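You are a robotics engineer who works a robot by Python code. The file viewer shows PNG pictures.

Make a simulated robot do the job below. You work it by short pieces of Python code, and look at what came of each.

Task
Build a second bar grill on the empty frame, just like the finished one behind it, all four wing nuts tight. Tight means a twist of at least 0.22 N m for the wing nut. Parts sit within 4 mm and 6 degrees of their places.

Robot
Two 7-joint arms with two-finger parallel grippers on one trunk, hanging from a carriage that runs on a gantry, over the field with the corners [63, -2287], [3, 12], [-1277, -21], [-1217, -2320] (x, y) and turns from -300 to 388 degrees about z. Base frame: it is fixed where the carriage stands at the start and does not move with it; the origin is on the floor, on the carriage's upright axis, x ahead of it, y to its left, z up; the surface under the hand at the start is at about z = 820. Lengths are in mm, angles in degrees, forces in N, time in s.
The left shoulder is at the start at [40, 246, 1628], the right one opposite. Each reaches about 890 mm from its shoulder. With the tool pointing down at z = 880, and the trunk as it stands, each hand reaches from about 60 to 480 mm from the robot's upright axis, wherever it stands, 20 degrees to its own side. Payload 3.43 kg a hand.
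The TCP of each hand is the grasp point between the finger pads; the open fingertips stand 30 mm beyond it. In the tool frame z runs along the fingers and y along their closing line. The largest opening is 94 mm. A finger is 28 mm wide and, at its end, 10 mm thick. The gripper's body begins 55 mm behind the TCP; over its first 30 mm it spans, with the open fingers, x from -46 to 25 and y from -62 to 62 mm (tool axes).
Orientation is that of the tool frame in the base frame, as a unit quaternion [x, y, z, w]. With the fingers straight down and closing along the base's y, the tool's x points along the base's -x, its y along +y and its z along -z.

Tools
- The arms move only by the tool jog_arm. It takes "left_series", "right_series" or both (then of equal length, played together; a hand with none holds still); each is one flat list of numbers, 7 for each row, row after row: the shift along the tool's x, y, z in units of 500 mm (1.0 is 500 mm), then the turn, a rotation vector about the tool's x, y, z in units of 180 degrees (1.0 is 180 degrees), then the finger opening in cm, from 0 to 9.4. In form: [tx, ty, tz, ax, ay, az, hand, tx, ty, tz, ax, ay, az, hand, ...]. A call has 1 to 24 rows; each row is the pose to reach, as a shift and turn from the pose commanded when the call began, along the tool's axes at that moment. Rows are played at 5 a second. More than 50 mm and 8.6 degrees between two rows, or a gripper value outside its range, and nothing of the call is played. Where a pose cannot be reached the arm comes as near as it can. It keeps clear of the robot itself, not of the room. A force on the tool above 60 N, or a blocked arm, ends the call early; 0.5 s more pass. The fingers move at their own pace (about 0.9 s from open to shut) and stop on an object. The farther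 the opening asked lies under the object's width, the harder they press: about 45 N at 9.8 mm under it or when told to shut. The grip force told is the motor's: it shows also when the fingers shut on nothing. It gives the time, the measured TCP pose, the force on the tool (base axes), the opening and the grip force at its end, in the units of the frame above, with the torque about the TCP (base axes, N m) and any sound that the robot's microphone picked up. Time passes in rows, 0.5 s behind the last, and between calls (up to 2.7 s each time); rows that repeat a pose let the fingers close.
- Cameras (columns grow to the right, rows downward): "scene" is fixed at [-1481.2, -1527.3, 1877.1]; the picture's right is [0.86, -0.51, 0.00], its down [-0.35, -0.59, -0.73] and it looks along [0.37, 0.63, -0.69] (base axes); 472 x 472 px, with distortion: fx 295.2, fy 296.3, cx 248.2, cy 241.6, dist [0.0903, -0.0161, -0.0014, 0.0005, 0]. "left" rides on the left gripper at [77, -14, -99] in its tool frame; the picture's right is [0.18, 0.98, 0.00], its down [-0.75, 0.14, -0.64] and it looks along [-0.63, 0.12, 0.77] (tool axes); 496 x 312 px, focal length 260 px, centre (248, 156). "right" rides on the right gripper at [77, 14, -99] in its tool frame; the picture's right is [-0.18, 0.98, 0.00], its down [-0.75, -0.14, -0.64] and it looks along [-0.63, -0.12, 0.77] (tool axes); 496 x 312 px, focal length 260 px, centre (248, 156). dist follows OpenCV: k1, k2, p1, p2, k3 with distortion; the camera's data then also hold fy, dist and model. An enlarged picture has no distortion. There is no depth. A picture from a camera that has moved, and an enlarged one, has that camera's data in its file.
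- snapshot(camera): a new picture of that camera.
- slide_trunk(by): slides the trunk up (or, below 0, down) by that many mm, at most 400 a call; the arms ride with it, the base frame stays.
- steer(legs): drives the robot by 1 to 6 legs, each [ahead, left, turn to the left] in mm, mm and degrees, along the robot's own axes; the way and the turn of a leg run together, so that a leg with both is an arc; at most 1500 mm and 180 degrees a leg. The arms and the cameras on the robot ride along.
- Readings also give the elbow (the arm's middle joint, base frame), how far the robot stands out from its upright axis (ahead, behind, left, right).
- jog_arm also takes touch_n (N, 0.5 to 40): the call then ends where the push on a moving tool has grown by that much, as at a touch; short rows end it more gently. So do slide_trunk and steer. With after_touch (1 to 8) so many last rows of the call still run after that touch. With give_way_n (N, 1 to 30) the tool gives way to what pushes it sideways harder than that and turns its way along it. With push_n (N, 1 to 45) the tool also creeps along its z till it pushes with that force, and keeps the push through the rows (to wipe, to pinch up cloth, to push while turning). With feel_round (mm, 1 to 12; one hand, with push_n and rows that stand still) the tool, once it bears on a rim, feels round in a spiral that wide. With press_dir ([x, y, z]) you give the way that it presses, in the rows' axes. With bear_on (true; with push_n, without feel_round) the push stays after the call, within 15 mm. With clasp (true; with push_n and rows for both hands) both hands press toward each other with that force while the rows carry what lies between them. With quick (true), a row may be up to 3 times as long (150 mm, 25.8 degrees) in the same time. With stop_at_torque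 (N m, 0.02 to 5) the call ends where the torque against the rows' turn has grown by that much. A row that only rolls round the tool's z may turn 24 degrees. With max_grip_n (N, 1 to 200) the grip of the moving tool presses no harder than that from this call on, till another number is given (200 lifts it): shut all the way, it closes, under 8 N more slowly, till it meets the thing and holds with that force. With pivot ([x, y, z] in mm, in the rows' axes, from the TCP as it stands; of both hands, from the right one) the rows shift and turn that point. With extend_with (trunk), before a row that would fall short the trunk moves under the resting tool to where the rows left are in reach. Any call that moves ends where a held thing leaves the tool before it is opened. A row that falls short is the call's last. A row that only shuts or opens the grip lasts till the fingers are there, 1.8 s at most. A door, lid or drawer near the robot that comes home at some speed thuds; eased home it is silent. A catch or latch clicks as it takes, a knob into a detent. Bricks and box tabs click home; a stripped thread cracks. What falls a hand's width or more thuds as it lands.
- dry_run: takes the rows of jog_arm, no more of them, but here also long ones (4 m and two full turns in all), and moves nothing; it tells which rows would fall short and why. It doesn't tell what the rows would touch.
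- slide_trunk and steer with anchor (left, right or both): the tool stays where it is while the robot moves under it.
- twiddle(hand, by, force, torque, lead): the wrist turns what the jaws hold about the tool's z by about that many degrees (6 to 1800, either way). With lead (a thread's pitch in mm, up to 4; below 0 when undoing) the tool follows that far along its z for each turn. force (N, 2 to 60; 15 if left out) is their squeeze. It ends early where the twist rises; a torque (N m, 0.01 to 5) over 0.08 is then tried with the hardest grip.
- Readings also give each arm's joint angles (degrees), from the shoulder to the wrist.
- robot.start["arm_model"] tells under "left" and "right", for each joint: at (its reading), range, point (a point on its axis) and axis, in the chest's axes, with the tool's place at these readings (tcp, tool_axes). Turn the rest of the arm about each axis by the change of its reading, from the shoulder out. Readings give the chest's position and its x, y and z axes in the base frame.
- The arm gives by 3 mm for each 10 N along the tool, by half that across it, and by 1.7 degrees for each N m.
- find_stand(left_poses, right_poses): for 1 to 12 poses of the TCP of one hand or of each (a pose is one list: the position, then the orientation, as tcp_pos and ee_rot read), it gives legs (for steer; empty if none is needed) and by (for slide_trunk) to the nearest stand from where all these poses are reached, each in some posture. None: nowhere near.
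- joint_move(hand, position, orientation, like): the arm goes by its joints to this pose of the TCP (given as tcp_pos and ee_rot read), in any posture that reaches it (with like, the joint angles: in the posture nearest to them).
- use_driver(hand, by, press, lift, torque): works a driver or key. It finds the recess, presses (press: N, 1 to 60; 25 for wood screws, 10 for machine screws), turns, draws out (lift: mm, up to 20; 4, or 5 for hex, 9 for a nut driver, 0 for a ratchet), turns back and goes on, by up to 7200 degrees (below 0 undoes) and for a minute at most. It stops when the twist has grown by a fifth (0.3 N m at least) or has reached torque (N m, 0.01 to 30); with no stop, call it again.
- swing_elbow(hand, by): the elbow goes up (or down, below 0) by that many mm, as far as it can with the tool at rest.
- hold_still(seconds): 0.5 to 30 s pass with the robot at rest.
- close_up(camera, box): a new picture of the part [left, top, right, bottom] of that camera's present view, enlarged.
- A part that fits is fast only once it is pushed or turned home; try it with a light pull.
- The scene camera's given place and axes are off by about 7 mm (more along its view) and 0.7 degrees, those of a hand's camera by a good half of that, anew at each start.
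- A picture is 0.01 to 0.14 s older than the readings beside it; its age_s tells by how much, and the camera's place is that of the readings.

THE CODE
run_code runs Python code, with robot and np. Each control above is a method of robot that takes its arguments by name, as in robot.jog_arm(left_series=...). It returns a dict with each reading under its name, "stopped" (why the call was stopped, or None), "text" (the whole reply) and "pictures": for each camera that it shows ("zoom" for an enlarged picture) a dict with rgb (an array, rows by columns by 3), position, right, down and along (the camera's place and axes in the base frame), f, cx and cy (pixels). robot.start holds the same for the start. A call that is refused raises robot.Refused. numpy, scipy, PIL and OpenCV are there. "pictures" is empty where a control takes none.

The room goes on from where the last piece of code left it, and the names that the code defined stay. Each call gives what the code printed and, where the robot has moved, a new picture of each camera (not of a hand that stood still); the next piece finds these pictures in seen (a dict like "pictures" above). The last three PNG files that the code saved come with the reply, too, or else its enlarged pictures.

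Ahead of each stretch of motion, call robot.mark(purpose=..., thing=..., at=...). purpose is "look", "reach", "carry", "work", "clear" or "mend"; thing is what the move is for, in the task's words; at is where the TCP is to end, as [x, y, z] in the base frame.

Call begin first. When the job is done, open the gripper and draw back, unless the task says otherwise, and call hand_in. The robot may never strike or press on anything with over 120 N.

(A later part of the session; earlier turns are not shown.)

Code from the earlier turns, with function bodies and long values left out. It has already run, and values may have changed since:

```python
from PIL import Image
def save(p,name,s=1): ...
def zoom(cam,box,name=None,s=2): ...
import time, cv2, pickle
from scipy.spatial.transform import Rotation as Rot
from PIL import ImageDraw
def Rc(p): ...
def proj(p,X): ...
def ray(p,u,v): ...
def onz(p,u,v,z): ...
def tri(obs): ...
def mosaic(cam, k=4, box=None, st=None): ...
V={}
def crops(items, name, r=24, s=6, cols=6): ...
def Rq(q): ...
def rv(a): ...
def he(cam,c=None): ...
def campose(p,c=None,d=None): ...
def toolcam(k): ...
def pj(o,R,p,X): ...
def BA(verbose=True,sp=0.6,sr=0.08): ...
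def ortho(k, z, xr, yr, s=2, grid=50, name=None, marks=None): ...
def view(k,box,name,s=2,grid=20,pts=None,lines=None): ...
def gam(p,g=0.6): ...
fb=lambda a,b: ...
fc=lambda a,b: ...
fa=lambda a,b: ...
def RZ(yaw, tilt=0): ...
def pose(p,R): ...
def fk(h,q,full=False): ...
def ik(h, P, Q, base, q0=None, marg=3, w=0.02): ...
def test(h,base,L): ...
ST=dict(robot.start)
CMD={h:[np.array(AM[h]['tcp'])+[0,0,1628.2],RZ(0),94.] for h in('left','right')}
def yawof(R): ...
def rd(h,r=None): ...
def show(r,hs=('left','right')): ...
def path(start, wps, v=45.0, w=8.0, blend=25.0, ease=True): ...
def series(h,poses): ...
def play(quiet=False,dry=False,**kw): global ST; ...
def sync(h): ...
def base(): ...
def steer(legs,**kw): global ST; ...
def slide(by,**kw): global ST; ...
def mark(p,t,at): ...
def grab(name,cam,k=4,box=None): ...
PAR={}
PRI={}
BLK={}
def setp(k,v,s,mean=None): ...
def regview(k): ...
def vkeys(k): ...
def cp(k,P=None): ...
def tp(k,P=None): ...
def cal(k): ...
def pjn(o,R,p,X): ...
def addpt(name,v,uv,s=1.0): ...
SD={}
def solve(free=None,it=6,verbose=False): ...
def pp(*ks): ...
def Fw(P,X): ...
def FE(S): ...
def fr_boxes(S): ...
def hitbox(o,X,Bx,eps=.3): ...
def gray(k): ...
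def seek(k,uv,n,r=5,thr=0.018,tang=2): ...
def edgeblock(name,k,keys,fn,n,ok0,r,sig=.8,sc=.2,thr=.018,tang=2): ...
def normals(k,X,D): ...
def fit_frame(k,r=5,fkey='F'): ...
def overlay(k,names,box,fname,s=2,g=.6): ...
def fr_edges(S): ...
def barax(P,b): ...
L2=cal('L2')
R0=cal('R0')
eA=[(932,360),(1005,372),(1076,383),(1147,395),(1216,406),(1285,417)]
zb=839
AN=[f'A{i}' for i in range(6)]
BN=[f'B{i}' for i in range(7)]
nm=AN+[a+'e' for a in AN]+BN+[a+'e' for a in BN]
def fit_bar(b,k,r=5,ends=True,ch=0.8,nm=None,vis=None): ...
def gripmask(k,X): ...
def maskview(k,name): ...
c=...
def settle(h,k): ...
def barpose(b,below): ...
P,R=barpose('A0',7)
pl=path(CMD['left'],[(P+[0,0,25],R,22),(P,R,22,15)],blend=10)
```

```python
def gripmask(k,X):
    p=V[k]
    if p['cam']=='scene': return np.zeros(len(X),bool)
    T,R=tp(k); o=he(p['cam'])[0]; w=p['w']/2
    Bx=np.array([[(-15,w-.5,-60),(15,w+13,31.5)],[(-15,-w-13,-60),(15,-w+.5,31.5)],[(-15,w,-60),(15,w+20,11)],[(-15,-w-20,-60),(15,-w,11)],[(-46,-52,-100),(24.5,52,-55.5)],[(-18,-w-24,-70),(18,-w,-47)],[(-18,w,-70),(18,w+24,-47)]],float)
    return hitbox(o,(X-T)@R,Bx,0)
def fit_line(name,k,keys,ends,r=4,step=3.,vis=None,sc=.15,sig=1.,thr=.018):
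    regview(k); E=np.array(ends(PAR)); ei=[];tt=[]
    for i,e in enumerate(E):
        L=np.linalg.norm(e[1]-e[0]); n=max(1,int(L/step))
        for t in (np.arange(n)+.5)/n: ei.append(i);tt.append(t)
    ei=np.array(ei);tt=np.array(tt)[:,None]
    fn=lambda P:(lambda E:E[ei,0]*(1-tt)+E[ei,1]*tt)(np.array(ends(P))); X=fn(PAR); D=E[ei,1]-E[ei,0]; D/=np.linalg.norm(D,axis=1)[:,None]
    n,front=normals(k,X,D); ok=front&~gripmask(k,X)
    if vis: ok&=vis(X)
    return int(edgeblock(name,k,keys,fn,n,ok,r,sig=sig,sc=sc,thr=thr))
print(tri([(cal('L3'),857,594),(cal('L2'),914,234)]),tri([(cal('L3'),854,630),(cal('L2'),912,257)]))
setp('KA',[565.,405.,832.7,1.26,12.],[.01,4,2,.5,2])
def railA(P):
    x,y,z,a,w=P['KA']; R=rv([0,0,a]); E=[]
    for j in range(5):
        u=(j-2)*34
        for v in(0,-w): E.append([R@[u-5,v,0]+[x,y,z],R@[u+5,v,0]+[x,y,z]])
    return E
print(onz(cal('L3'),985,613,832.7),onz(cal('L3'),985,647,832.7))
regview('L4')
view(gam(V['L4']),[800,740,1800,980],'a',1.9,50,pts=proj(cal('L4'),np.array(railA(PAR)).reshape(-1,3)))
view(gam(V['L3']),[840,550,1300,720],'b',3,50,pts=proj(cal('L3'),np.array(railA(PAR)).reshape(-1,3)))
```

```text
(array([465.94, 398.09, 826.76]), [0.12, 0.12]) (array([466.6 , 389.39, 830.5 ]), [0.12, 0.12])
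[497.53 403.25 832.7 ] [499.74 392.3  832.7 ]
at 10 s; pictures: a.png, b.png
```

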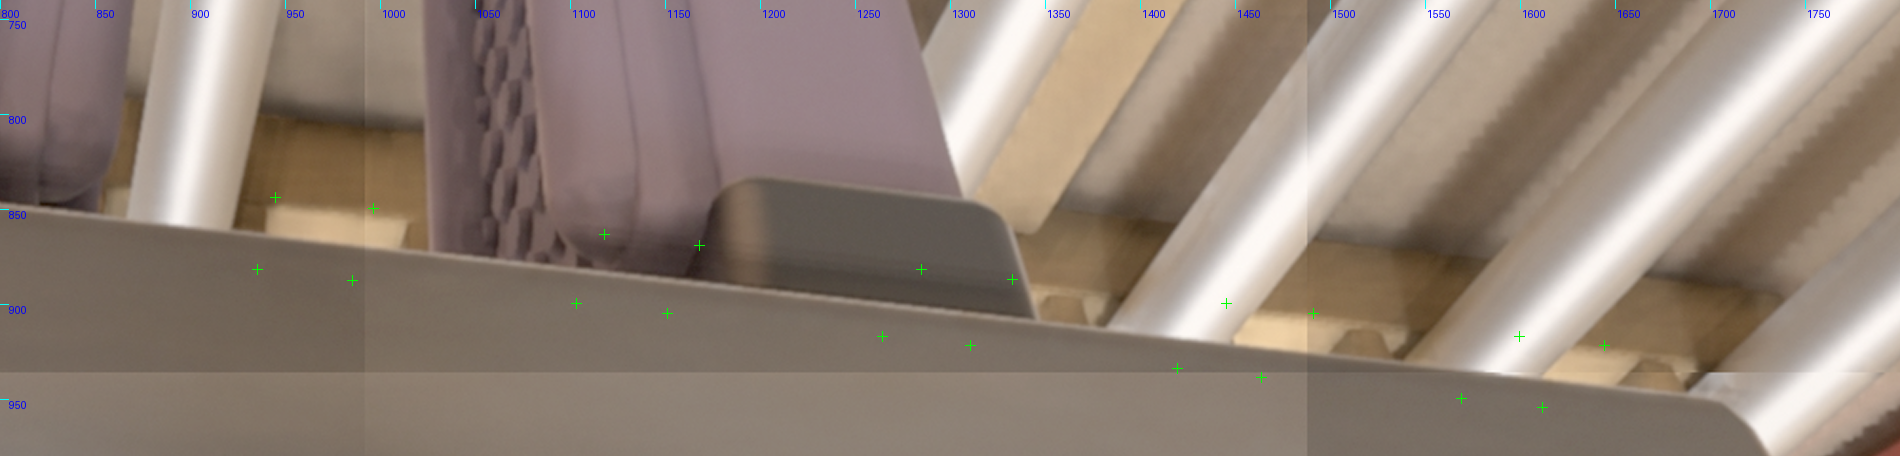

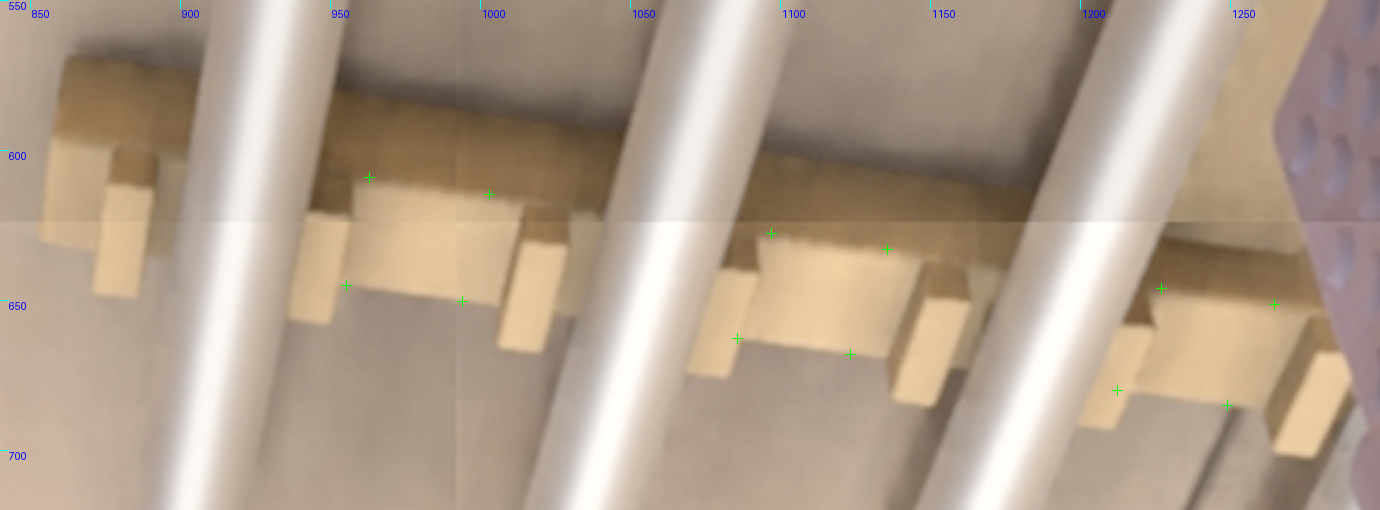

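```python
PAR['KA'][1]=404.2
for r_ in(7,4,3):
    c=[fit_line('railA',k,['KA'],railA,r_ if k=='L4' else min(r_,4),step=2.5) for k in('L0','L2','L3','L4')]
    c+=[fit_bar(b,'L4',r_*1.5,ends=False) for b in AN]; solve(verbose=True)
print(c); pp('left','KA','RA','A0','dL4','F'); T,R=tp('L4'); print(T,yawof(R),np.degrees(Rot.from_matrix(R@CMD['left'][1].T).as_rotvec()),T-CMD['left'][0])
print('bar centre in tool',R.T@(barax(PAR,'A0')[0]-T),'dir',R.T@barax(PAR,'A0')[1]*57.3)
print('FK', (lambda p:rv([0,0,-20.39])@p[0]+ST['chest position'])(fk('left',ST['left_joint angles'])))
overlay('L4',nm+['railA'],[800,0,1984,1000],'a',1.3,.8)
```

```text
cost 279.6 n 781 last step 0.003
cost 270.9 n 782 last step 0.009
cost 269.6 n 779 last step 0.006
[23, 30, 19, 3, 37, 17, 30, 36, 27, 16]
left [-2.15  3.23  3.71 -0.16  0.06  0.01] +- [0.47 0.16 1.05 0.04 0.06 0.05]
KA [565.   404.29 832.53   1.32  11.87] +- [0.01 0.37 1.06 0.16 0.24]
RA [837.9    4.88 279.27] +- [1.06 0.02 0.56]
A0 [480.36 486.8   91.26] +- [0.27 0.56 0.09]
dL4 [-1.07 -0.2  -0.65 -0.05  0.08  0.03] +- [0.25 0.36 0.26 0.07 0.07 0.06]
F [579.92 107.14 855.8    1.51] +- [0.36 0.25 1.08 0.04]
[480.33 485.9  861.85] -88.99264830647107 [ 0.03 -0.   -0.26] [ 0.13 -1.03  1.22]
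bar centre in tool [ 0.89  0.04 23.95] dir [57.3  -0.25  0.03]
FK [480.56 485.7  862.46]
at 10 s; pictures: a.png
```

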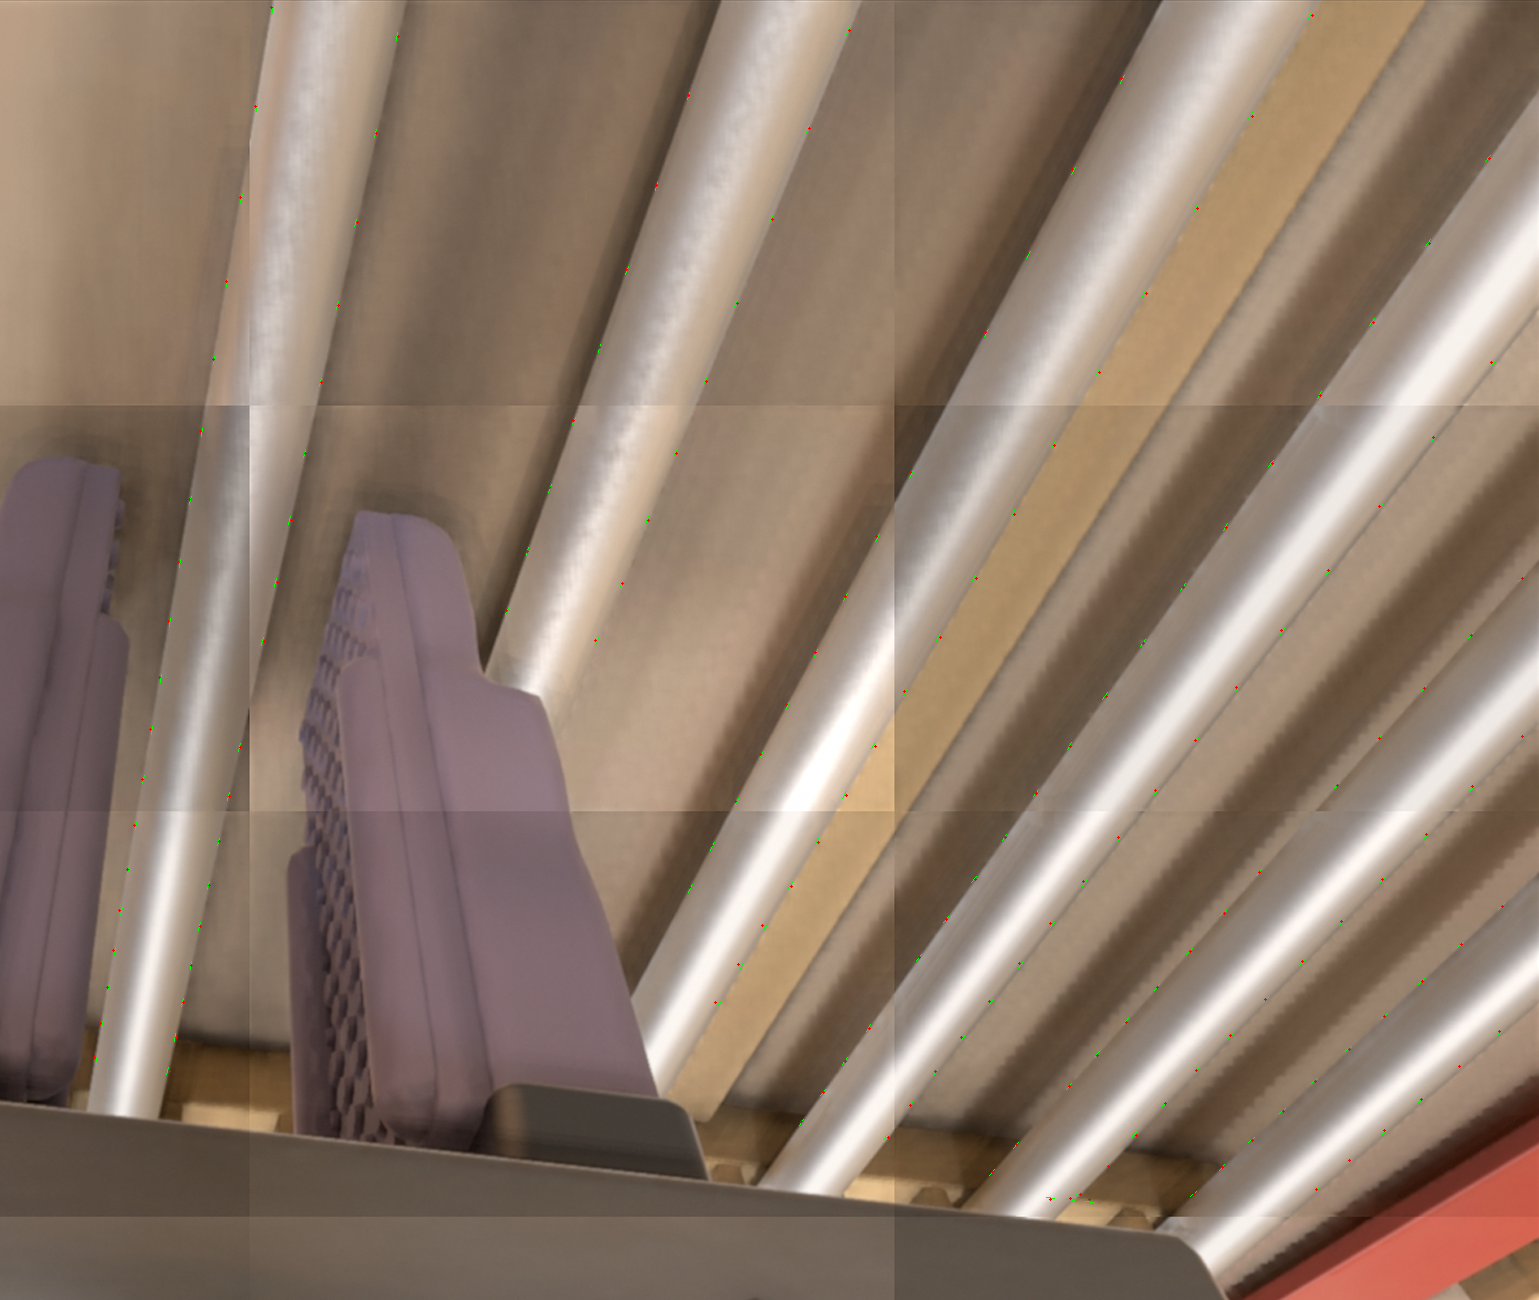

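```python
def toolcam(k):
    p=V[k]; o,R=he(p['cam']); q=dict(p); q.update(position=o,right=R[:,0],down=R[:,1],along=R[:,2]); return q
def toolplane(k,x,yr,zr,s,name,g=.7):
    p=toolcam(k); Y=yr[0]+(np.arange(int((yr[1]-yr[0])*s))+.5)/s; Zz=zr[0]+(np.arange(int((zr[1]-zr[0])*s))+.5)/s
    P=np.stack([np.full((len(Zz),len(Y)),float(x)),np.tile(Y,(len(Zz),1)),np.tile(Zz[:,None],(1,len(Y)))],-1); uv=proj(p,P)-.5
    im=Image.fromarray(cv2.remap(gam(p,g)['rgb'],uv[...,0].astype('f4'),uv[...,1].astype('f4'),cv2.INTER_CUBIC)); d=ImageDraw.Draw(im,'RGBA')
    for y in range(int(yr[0]),int(yr[1]),5): d.line([((y-yr[0])*s,0),((y-yr[0])*s,im.height)],fill=(0,255,255,70)); d.text(((y-yr[0])*s+2,2),str(y),fill=(255,255,0))
    for z in range(int(zr[0]),int(zr[1]),5): d.line([(0,(z-zr[0])*s),(im.width,(z-zr[0])*s)],fill=(0,255,255,70)); d.text((2,(z-zr[0])*s+2),str(z),fill=(255,255,0))
    im.save(name+'.png')
toolplane('L4',14,(-40,40),(-45,40),14,'a'); print(V['L4']['w'])
```

```text
22.4
at 10 s; pictures: a.png
```

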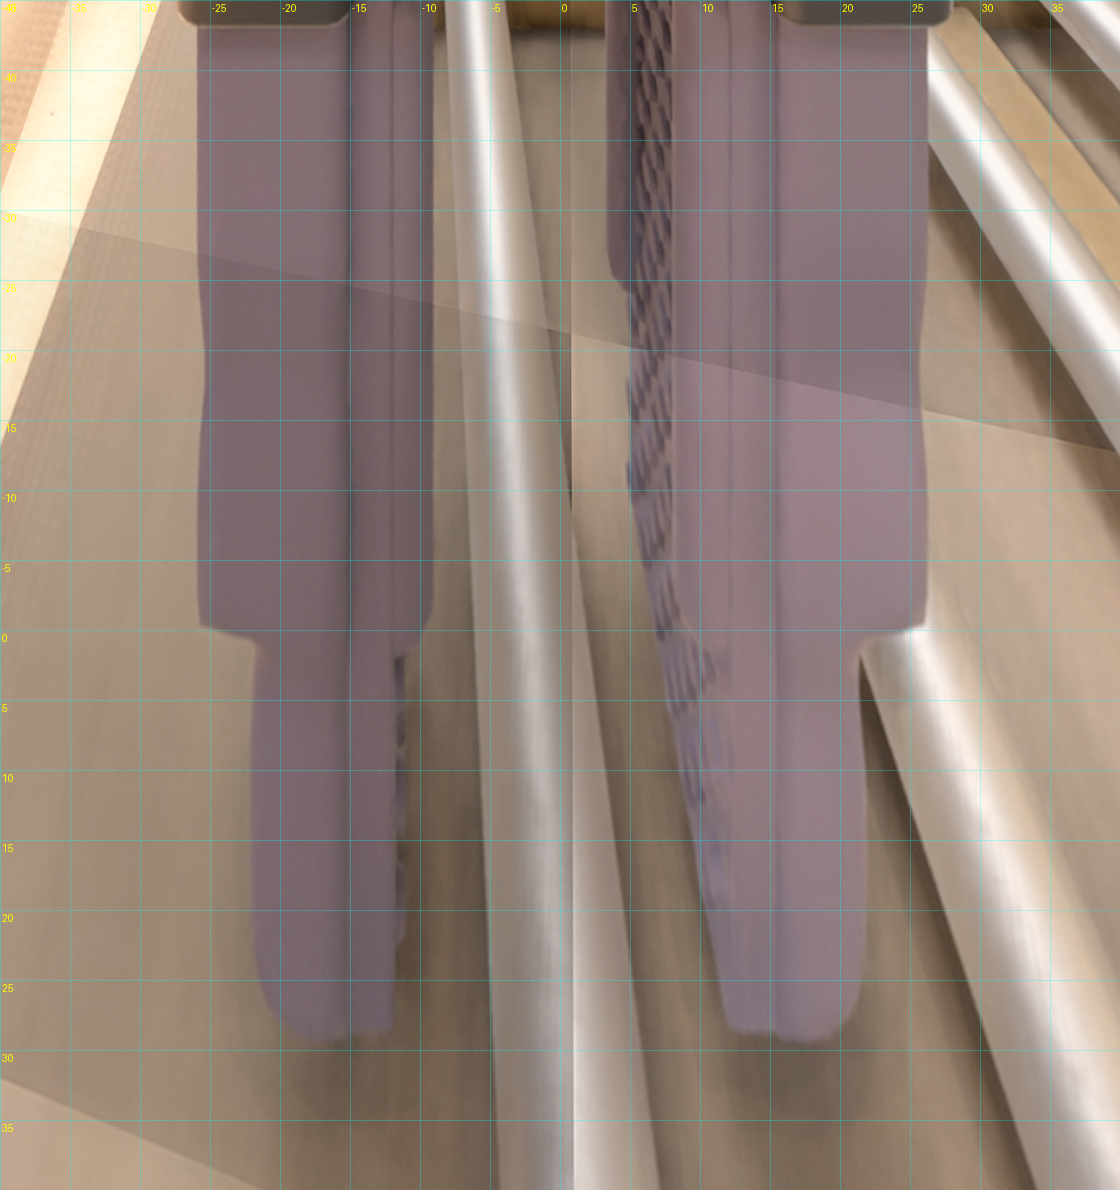

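```python
settle('left','L4')
HB=tp('L4')[1].T@(barax(PAR,'A0')[0]-tp('L4')[0]); HB[1]=0
def slotA(j,z,inw=0):
    u=(j-2.5)*34; u-=np.sign(u)*inw; c=Fw(PAR,[u,0,0]); c[2]=z; R=RZ(PAR['F'][3]-90); return c-R@HB,R
P,R=slotA(0,866,1.8); P0,R0,_=CMD['left']
mark('reach','long bar',P0)
r=play(left=[(P0,R0,0)])
mark('carry','long bar',P)
pl=path(CMD['left'],[(P0+[0,0,62],R0,0,25),(P+[0,0,34],R,0),(P,R,0,20)],blend=28)
r=play(left=pl)
grab('L5','left'); save(V['L5'],'a.png')
```

```text
t 10.9 stopped: None
  left [481.4 486.  862.7] yaw -88.87 d_cmd [1.07 0.1  0.85] [ 0.05 -0.08  0.13] F [-0.4, 0.1, 0.0] T [-0.08, -0.02, 0.03] w 8.9 g 44.5 q [   6.    8.   60.   86.  -14.  -95. -116.]
  | left joints allow a turn about the tool's z of: [110.0, -360.0]
t 13.9 stopped: None
  left [499.7 105.8 888.7] yaw -88.22 d_cmd [ 2.93  1.74 -1.25] [ 0.08 -0.08  0.28] F [0.8, 0.0, -2.1] T [-0.01, 0.01, -0.01] w 8.9 g 45.3 q [   0.   -2.    8.  101.  -11. -101.  -65.]
  | left joints allow a turn about the tool's z of: [140.0, -50.0]
at 14 s; pictures: scene, left, a.png
```

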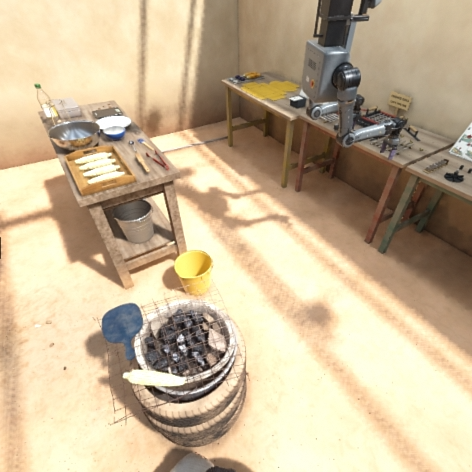

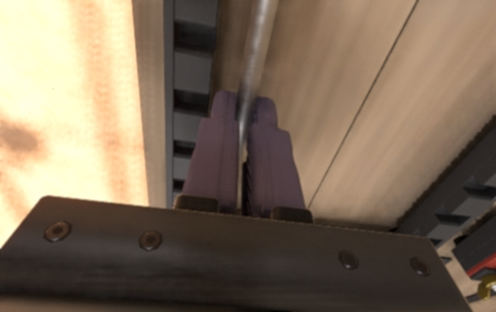

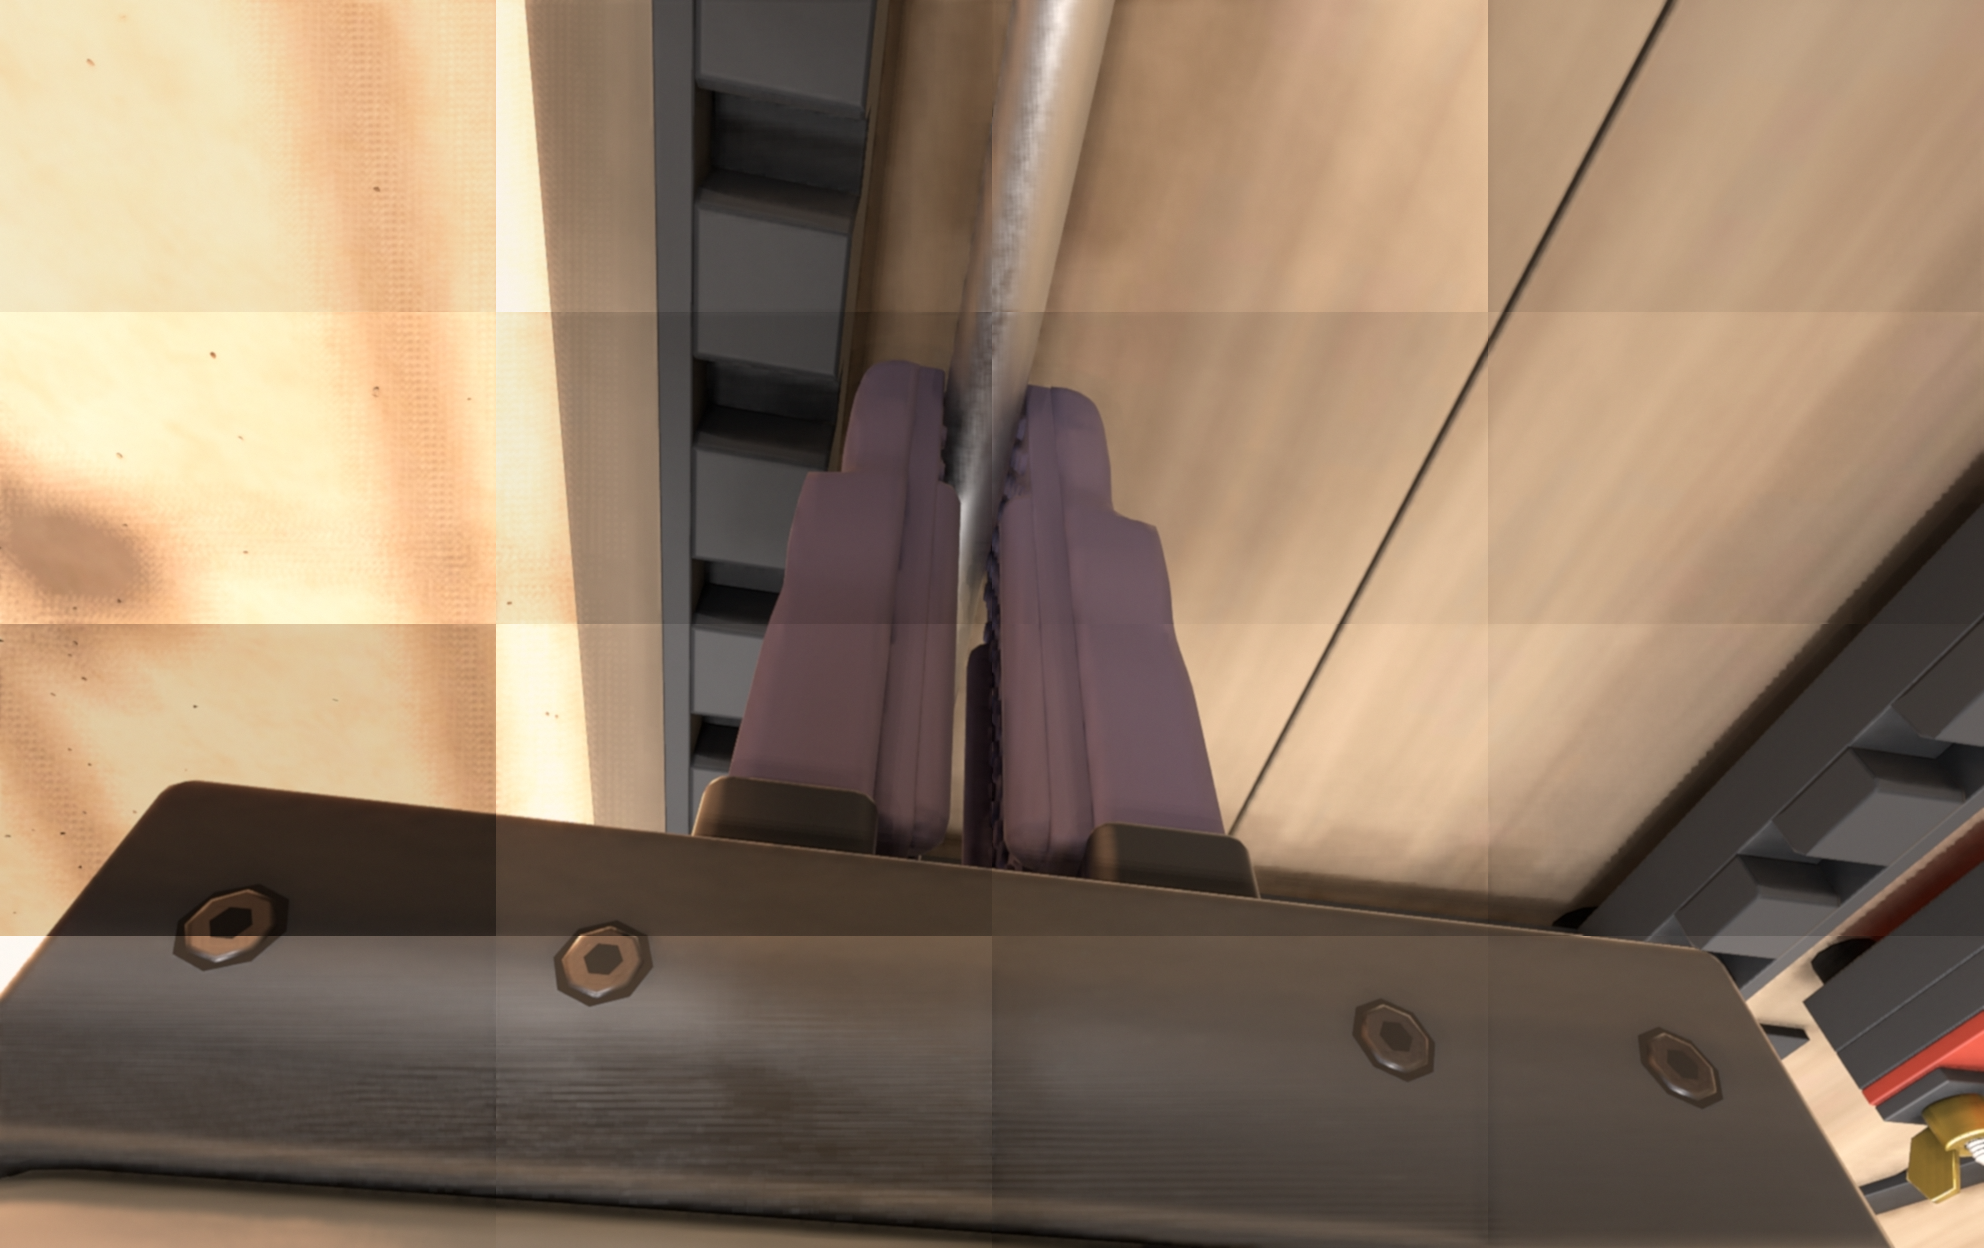

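```python
To,Ro=V['L4']['cmd'][:2]; Tn,Rn=P0,R0
CMD['left'][0]=To+Ro@Rn.T@(CMD['left'][0]-Tn); CMD['left'][1]=Ro@Rn.T@CMD['left'][1]; V['L5']['cmd']=list(CMD['left'])
def locate(k,rs=(12,8,5,3),full=False):
    regview(k)
    for r_ in rs:
        n=fit_frame(k,r_); solve(free=['d'+k])
    if full: solve(verbose=True)
    T,R=tp(k); C=V[k]['cmd']
    print(k,'n',n,'pose',T,'yaw %.2f'%yawof(R),'minus cmd',T-C[0],np.degrees(Rot.from_matrix(R@C[1].T).as_rotvec()),'d',PAR['d'+k]-PRI['d'+k][0],'sd',SD['d'+k])
    return T,R
T,R=locate('L5',full=True); pp('left','F','FS')
def inF(X): return (np.asarray(X)-PAR['F'][:3])@rv([0,0,PAR['F'][3]])
HB=tp('L4')[1].T@(barax(PAR,'A0')[0]-tp('L4')[0]); HB[1]=0; print(HB)
print('bar centre and ends in frame',inF(T+R@HB),inF(T+R@(HB+[139.6,0,0])),inF(T+R@(HB-[139.6,0,0])))
overlay('L5',['frame'],[600,0,1984,1000],'a',1.3,.5)
```

```text
cost 277.5 n 794 last step 0.004
L5 n 79 pose [499.07 105.24 889.32] yaw -88.22 minus cmd [0.72 0.05 0.37] [ 0.05 -0.18  0.02] d [-0.03 -0.29  0.59 -0.03 -0.06 -0.  ] sd [0.25 0.27 0.26 0.07 0.06 0.05]
left [-2.42  3.23  3.77 -0.17  0.09 -0.01] +- [0.39 0.15 1.05 0.04 0.05 0.05]
F [580.1  107.19 855.38   1.51] +- [0.29 0.25 1.07 0.04]
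FS [123.78 146.07   4.72 100.   125.37   8.52  24.91  34.02  34.     7.22   5.55  10.52 112.11 135.14  21.95] +- [0.11 0.1  0.07 0.1  0.12 0.14 0.2  0.02 0.03 0.05 0.1  0.16 0.23 0.21 0.31]
[ 0.95  0.   24.05]
bar centre and ends in frame [-80.98   1.14   9.89] [-81.64 140.74   9.93] [ -80.33 -138.46    9.86]
at 14 s; pictures: a.png
```

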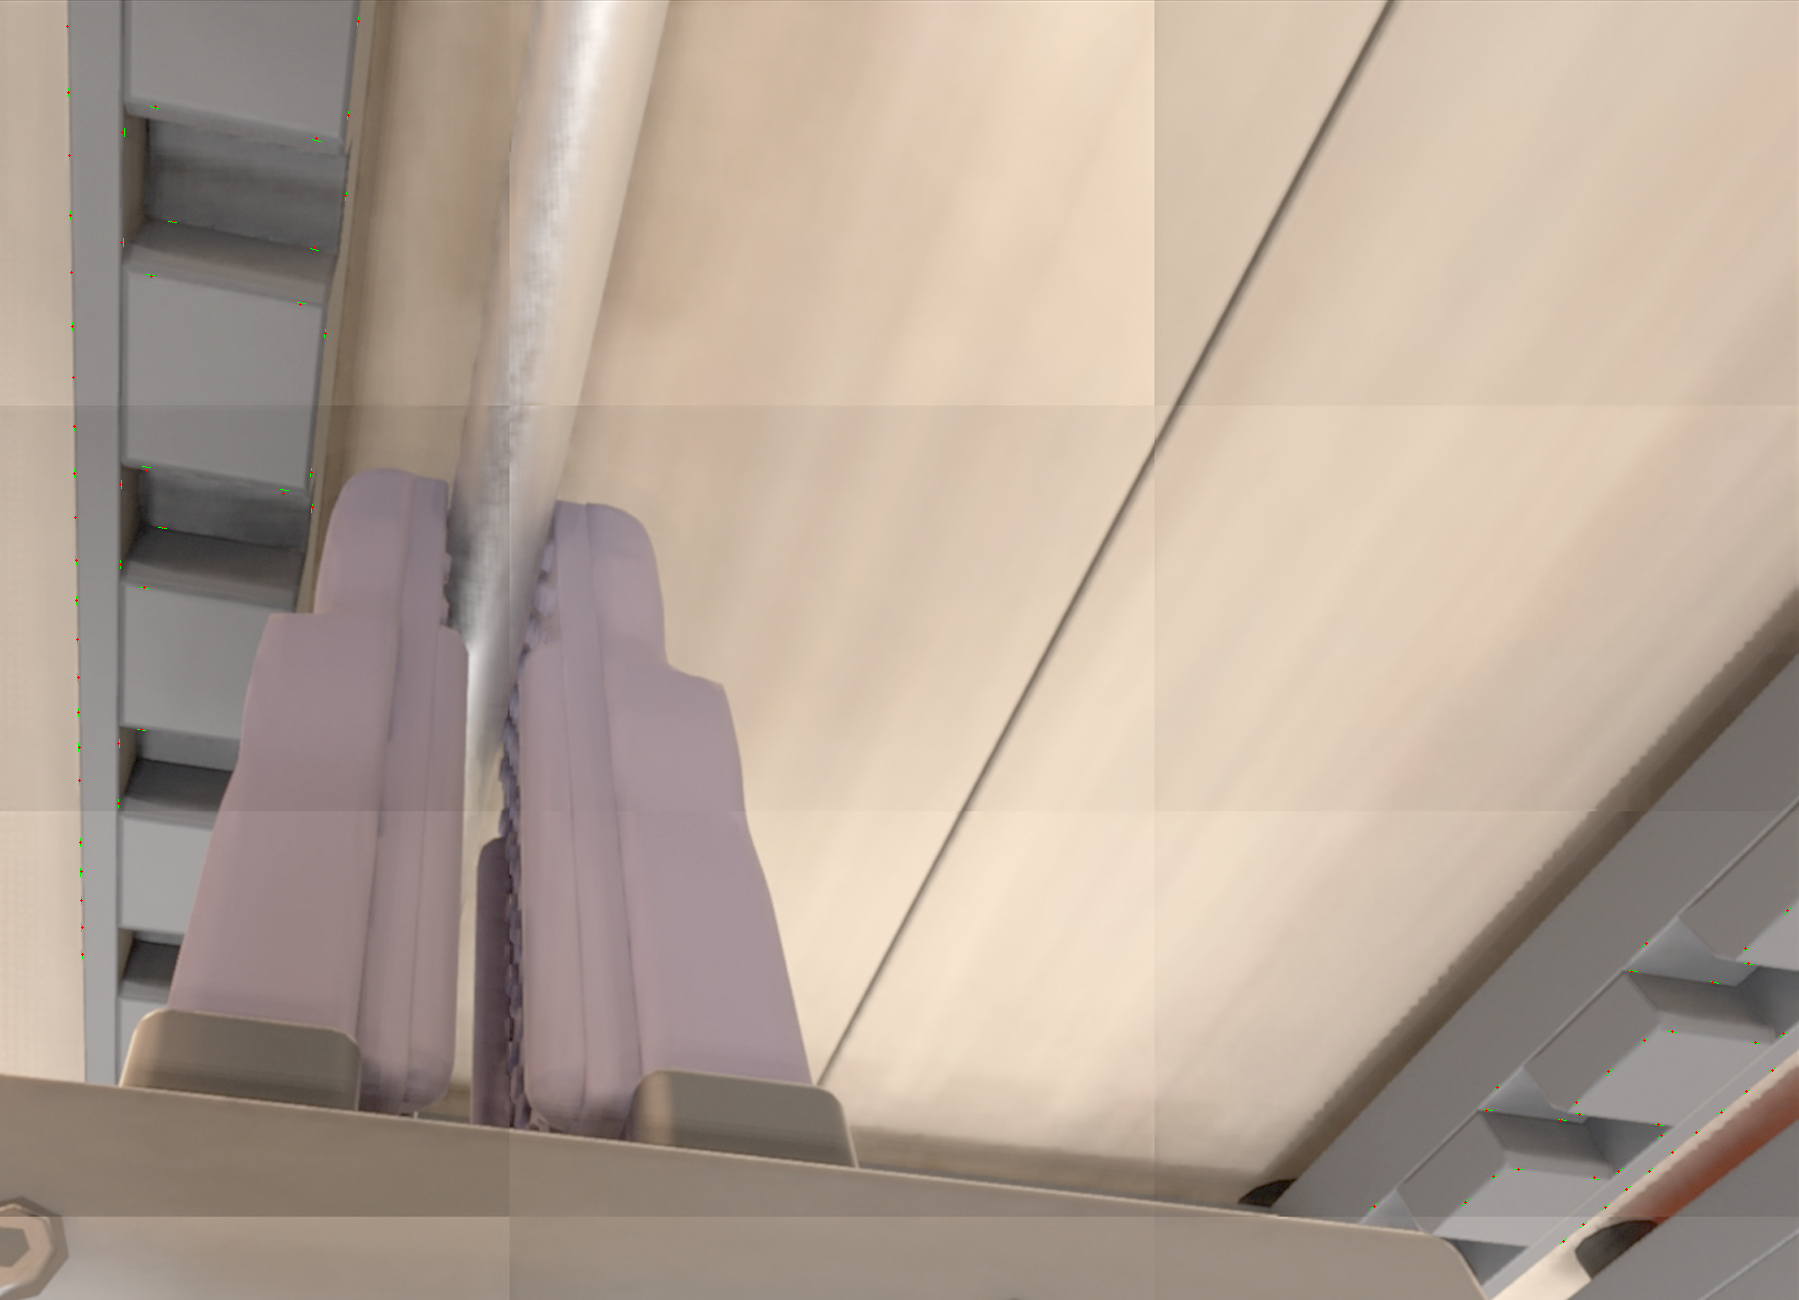

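```python
def correct(h,k,Pw,Rw):
    # command that should give the wanted pose, given the offset seen in view k
    T,R=tp(k); C=V[k]['cmd']; return Pw-(T-C[0]), C[1]@R.T@Rw if False else (C[1]@R.T)@Rw
P,R=correct('left','L5',*slotA(0,849.8,1.7))
mark('carry','long bar',P)
pl=path(CMD['left'],[(P+[0,0,8],R,0),(P,R,0)],v=5,blend=3,ease=False)
r=play(left=pl,touch_n=5)
grab('L6','left'); T,R=locate('L6',(8,5,3))
print('bar centre and ends in frame',inF(T+R@HB),inF(T+R@(HB+[139.6,0,0])),inF(T+R@(HB-[139.6,0,0])))
z=zoom('scene',[325,100,385,150],'a')
```

```text
t 15.1 stopped: None
  left [497.9 104.4 873. ] yaw -88.22 d_cmd [ 1.77  0.4  -0.48] [ 0.14 -0.26  0.29] F [-0.5, 0.5, -1.8] T [0.02, -0.01, -0.03] w 8.9 g 45.1 q [  0.  -2.   7.  99. -11. -99. -64.]
  | left joints allow a turn about the tool's z of: [150.0, -290.0]
L6 n 73 pose [497.36 103.26 874.43] yaw -88.22 minus cmd [ 1.23 -0.74  0.95] [ 0.02 -0.38  0.28] d [ 0.19 -0.68  1.01 -0.04 -0.07 -0.03] sd [0.06 0.09 0.17 0.07 0.05 0.04]
bar centre and ends in frame [-82.74  -0.82  -5.  ] [-83.39 138.78  -5.1 ] [ -82.09 -140.42   -4.9 ]
at 15 s; pictures: scene, left, a.png
```

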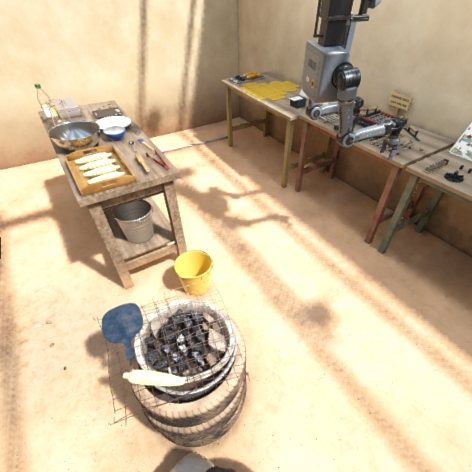

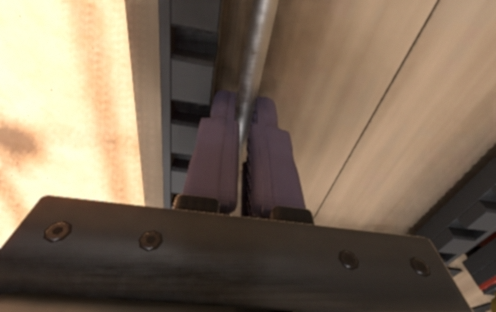

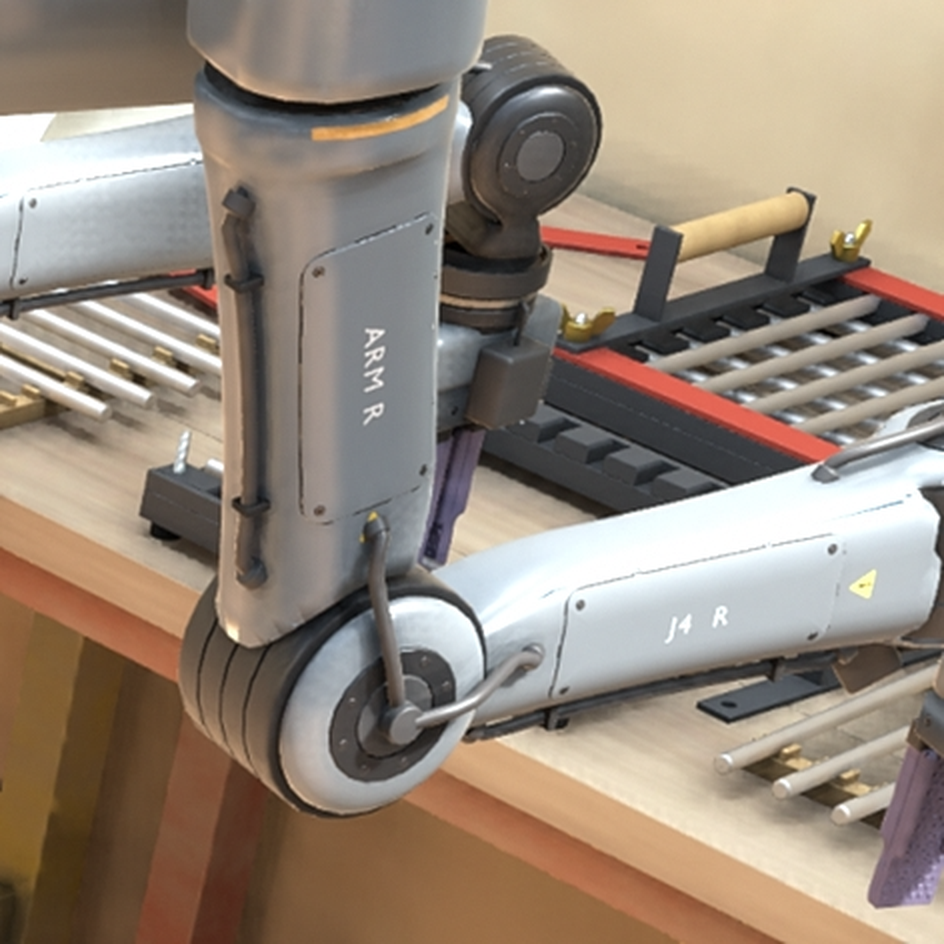

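```python
def release_and_next(h,w,nextbar,bias,below,zt=925,up=None):
    P0,R0,_=CMD[h]; mark('clear',('long' if h=='left' else 'short')+' bar',P0)
    play(**{h:[(P0,R0,w)]})
    P,R=barpose(nextbar,below); P=P-bias
    mark('reach',('long' if h=='left' else 'short')+' bar',P)
    a=P0.copy();a[2]=zt; b=P.copy(); b[2]=zt-8
    pl=path(CMD[h],[(P0+[0,0,16],R0,w,16),(a,R0,w+3,30),(b,R,22),(P+[0,0,16],R,22,25),(P,R,22,12)],blend=25)
    return play(**{h:pl+[(P,R,0)]})
def atgrasp(k,b,rest):
    regview(k)
    for r_ in(10,6,3):
        c=[fit_line('railA',k,['KA'],railA,r_,step=2.5)]+[fit_bar(x,k,r_*1.3,ends=False) for x in rest]; solve(free=['d'+k])
    T,R=tp(k); C=V[k]['cmd']; H=R.T@(barax(PAR,b)[0]-T)
    print(k,c,'minus cmd',T-C[0],np.degrees(Rot.from_matrix(R@C[1].T).as_rotvec()),'d',PAR['d'+k]-PRI['d'+k][0],'sd',SD['d'+k][:3],'HB',H); H[1]=0
    return H
r=release_and_next('left',13,'A1',np.array([0.1,-1,1.]),7)
grab('L7','left'); HB=atgrasp('L7','A1',AN[2:]); overlay('L7',nm+['railA'],[500,0,1984,1000],'a',1,.8)
zoom('scene',[325,100,385,150],'b');
```

```text
t 16.2 stopped: None
  left [497.8 104.3 872.9] yaw -88.22 d_cmd [ 1.67  0.3  -0.58] [0.38 0.14 0.29] F [-0.2, 0.1, 0.9] T [-0.03, -0.01, -0.01] w 13.0 g 0.0 q [  0.  -2.   7.  99. -11. -99. -64.]
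  | left joints allow a turn about the tool's z of: [150.0, -290.0]
t 20.2 stopped: None
  left [514.4 487.8 860.4] yaw -88.87 d_cmd [ 0.16 -0.61  0.69] [ 0.   -0.16 -0.06] F [0.2, 0.1, 0.3] T [-0.04, 0.01, 0.02] w 8.9 g 44.7 q [   9.   12.   58.   79.  -16.  -94. -111.]
  | left joints allow a turn about the tool's z of: [120.0, -360.0]
L7 [0, 19, 35, 37, 28] minus cmd [-0.11 -0.48  1.1 ] [-0.   -0.16 -0.04] d [-0.45 -0.01 -0.17  0.    0.02  0.  ] sd [0.13 0.4  0.23] HB [-0.53  0.13 23.1 ]
at 20 s; pictures: scene, left, a.png, b.png
```

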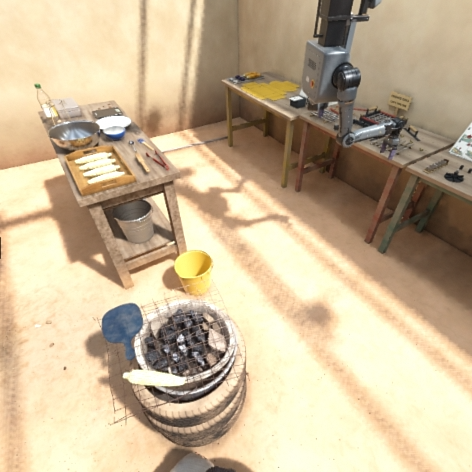

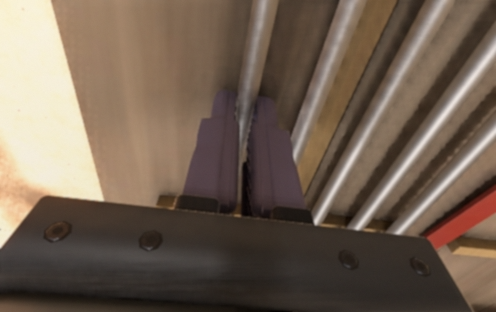

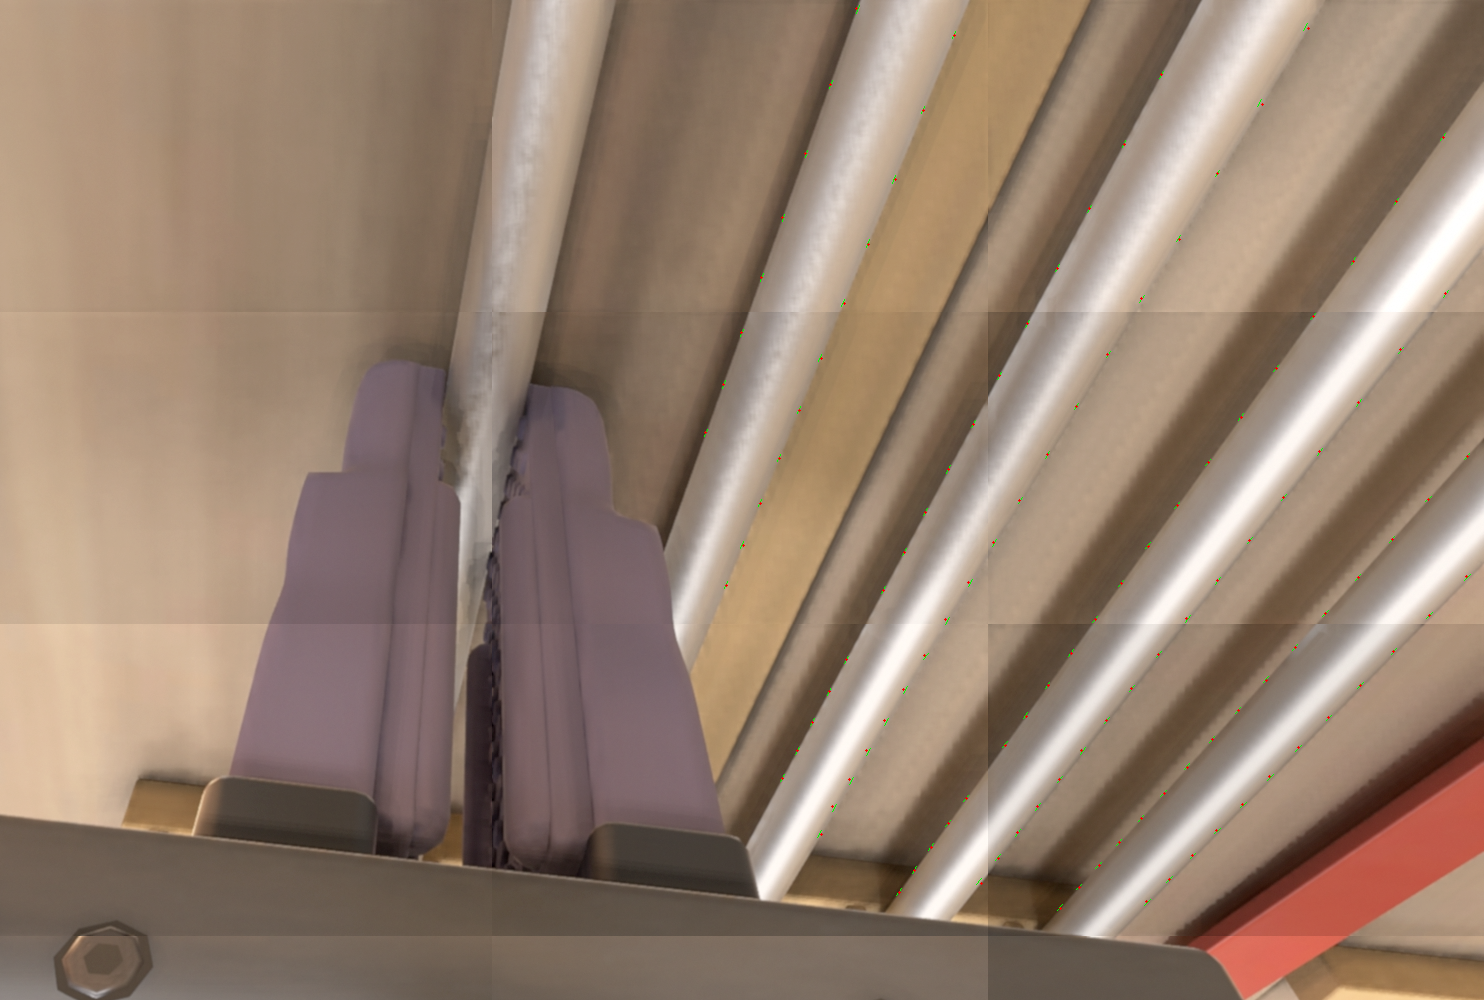

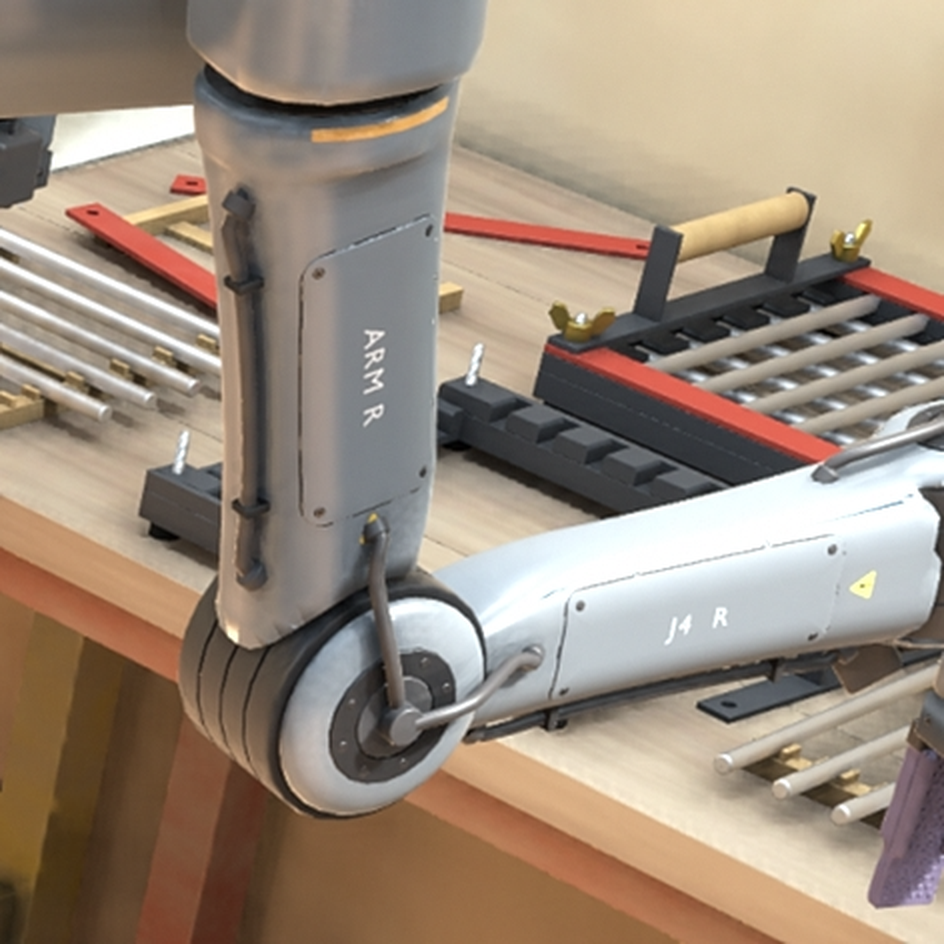

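```python
def carry(h,P,R,zt=925,what='long bar'):
    P0,R0,_=CMD[h]; mark('carry',what,P)
    a=P0.copy();a[2]=zt; b=P.copy(); b[2]=zt-2
    return play(**{h:path(CMD[h],[(a,R0,0,25),(b,R,0),(P,R,0,18)],blend=28)})
def ends(k,L):
    T,R=tp(k); print('  bar centre/ends in frame',inF(T+R@HB),inF(T+R@(HB+[L/2,0,0])),inF(T+R@(HB-[L/2,0,0])))
P,R=slotA(1,857); r=carry('left',P-[1,-.4,.7],rv([0,0,-.15])@R)
grab('L8','left'); locate('L8'); ends('L8',279.3)
overlay('L8',['frame'],[0,0,1984,1000],'a',1,.6)
```

```text
t 23.4 stopped: None
  left [530.8 104.8 879.2] yaw -88.54 d_cmd [ 2.7  -1.97 -0.2 ] [0.16 0.   0.1 ] F [0.0, 0.4, -1.9] T [0.02, 0.03, 0.01] w 8.9 g 45.0 q [  5.  -1.   8.  94.  -9. -99. -67.]
  | left joints allow a turn about the tool's z of: [150.0, -300.0]
L8 n 125 pose [530.32 106.38 880.25] yaw -88.49 minus cmd [ 2.22 -0.39  0.85] [ 0.11 -0.01  0.15] d [ 0.53  0.35  0.69  0.   -0.09  0.08] sd [0.09 0.07 0.1  0.06 0.04 0.03]
  bar centre/ends in frame [-49.78   0.02   1.77] [-49.78 139.67   2.05] [ -49.77 -139.63    1.49]
at 23 s; pictures: scene, left, a.png
```

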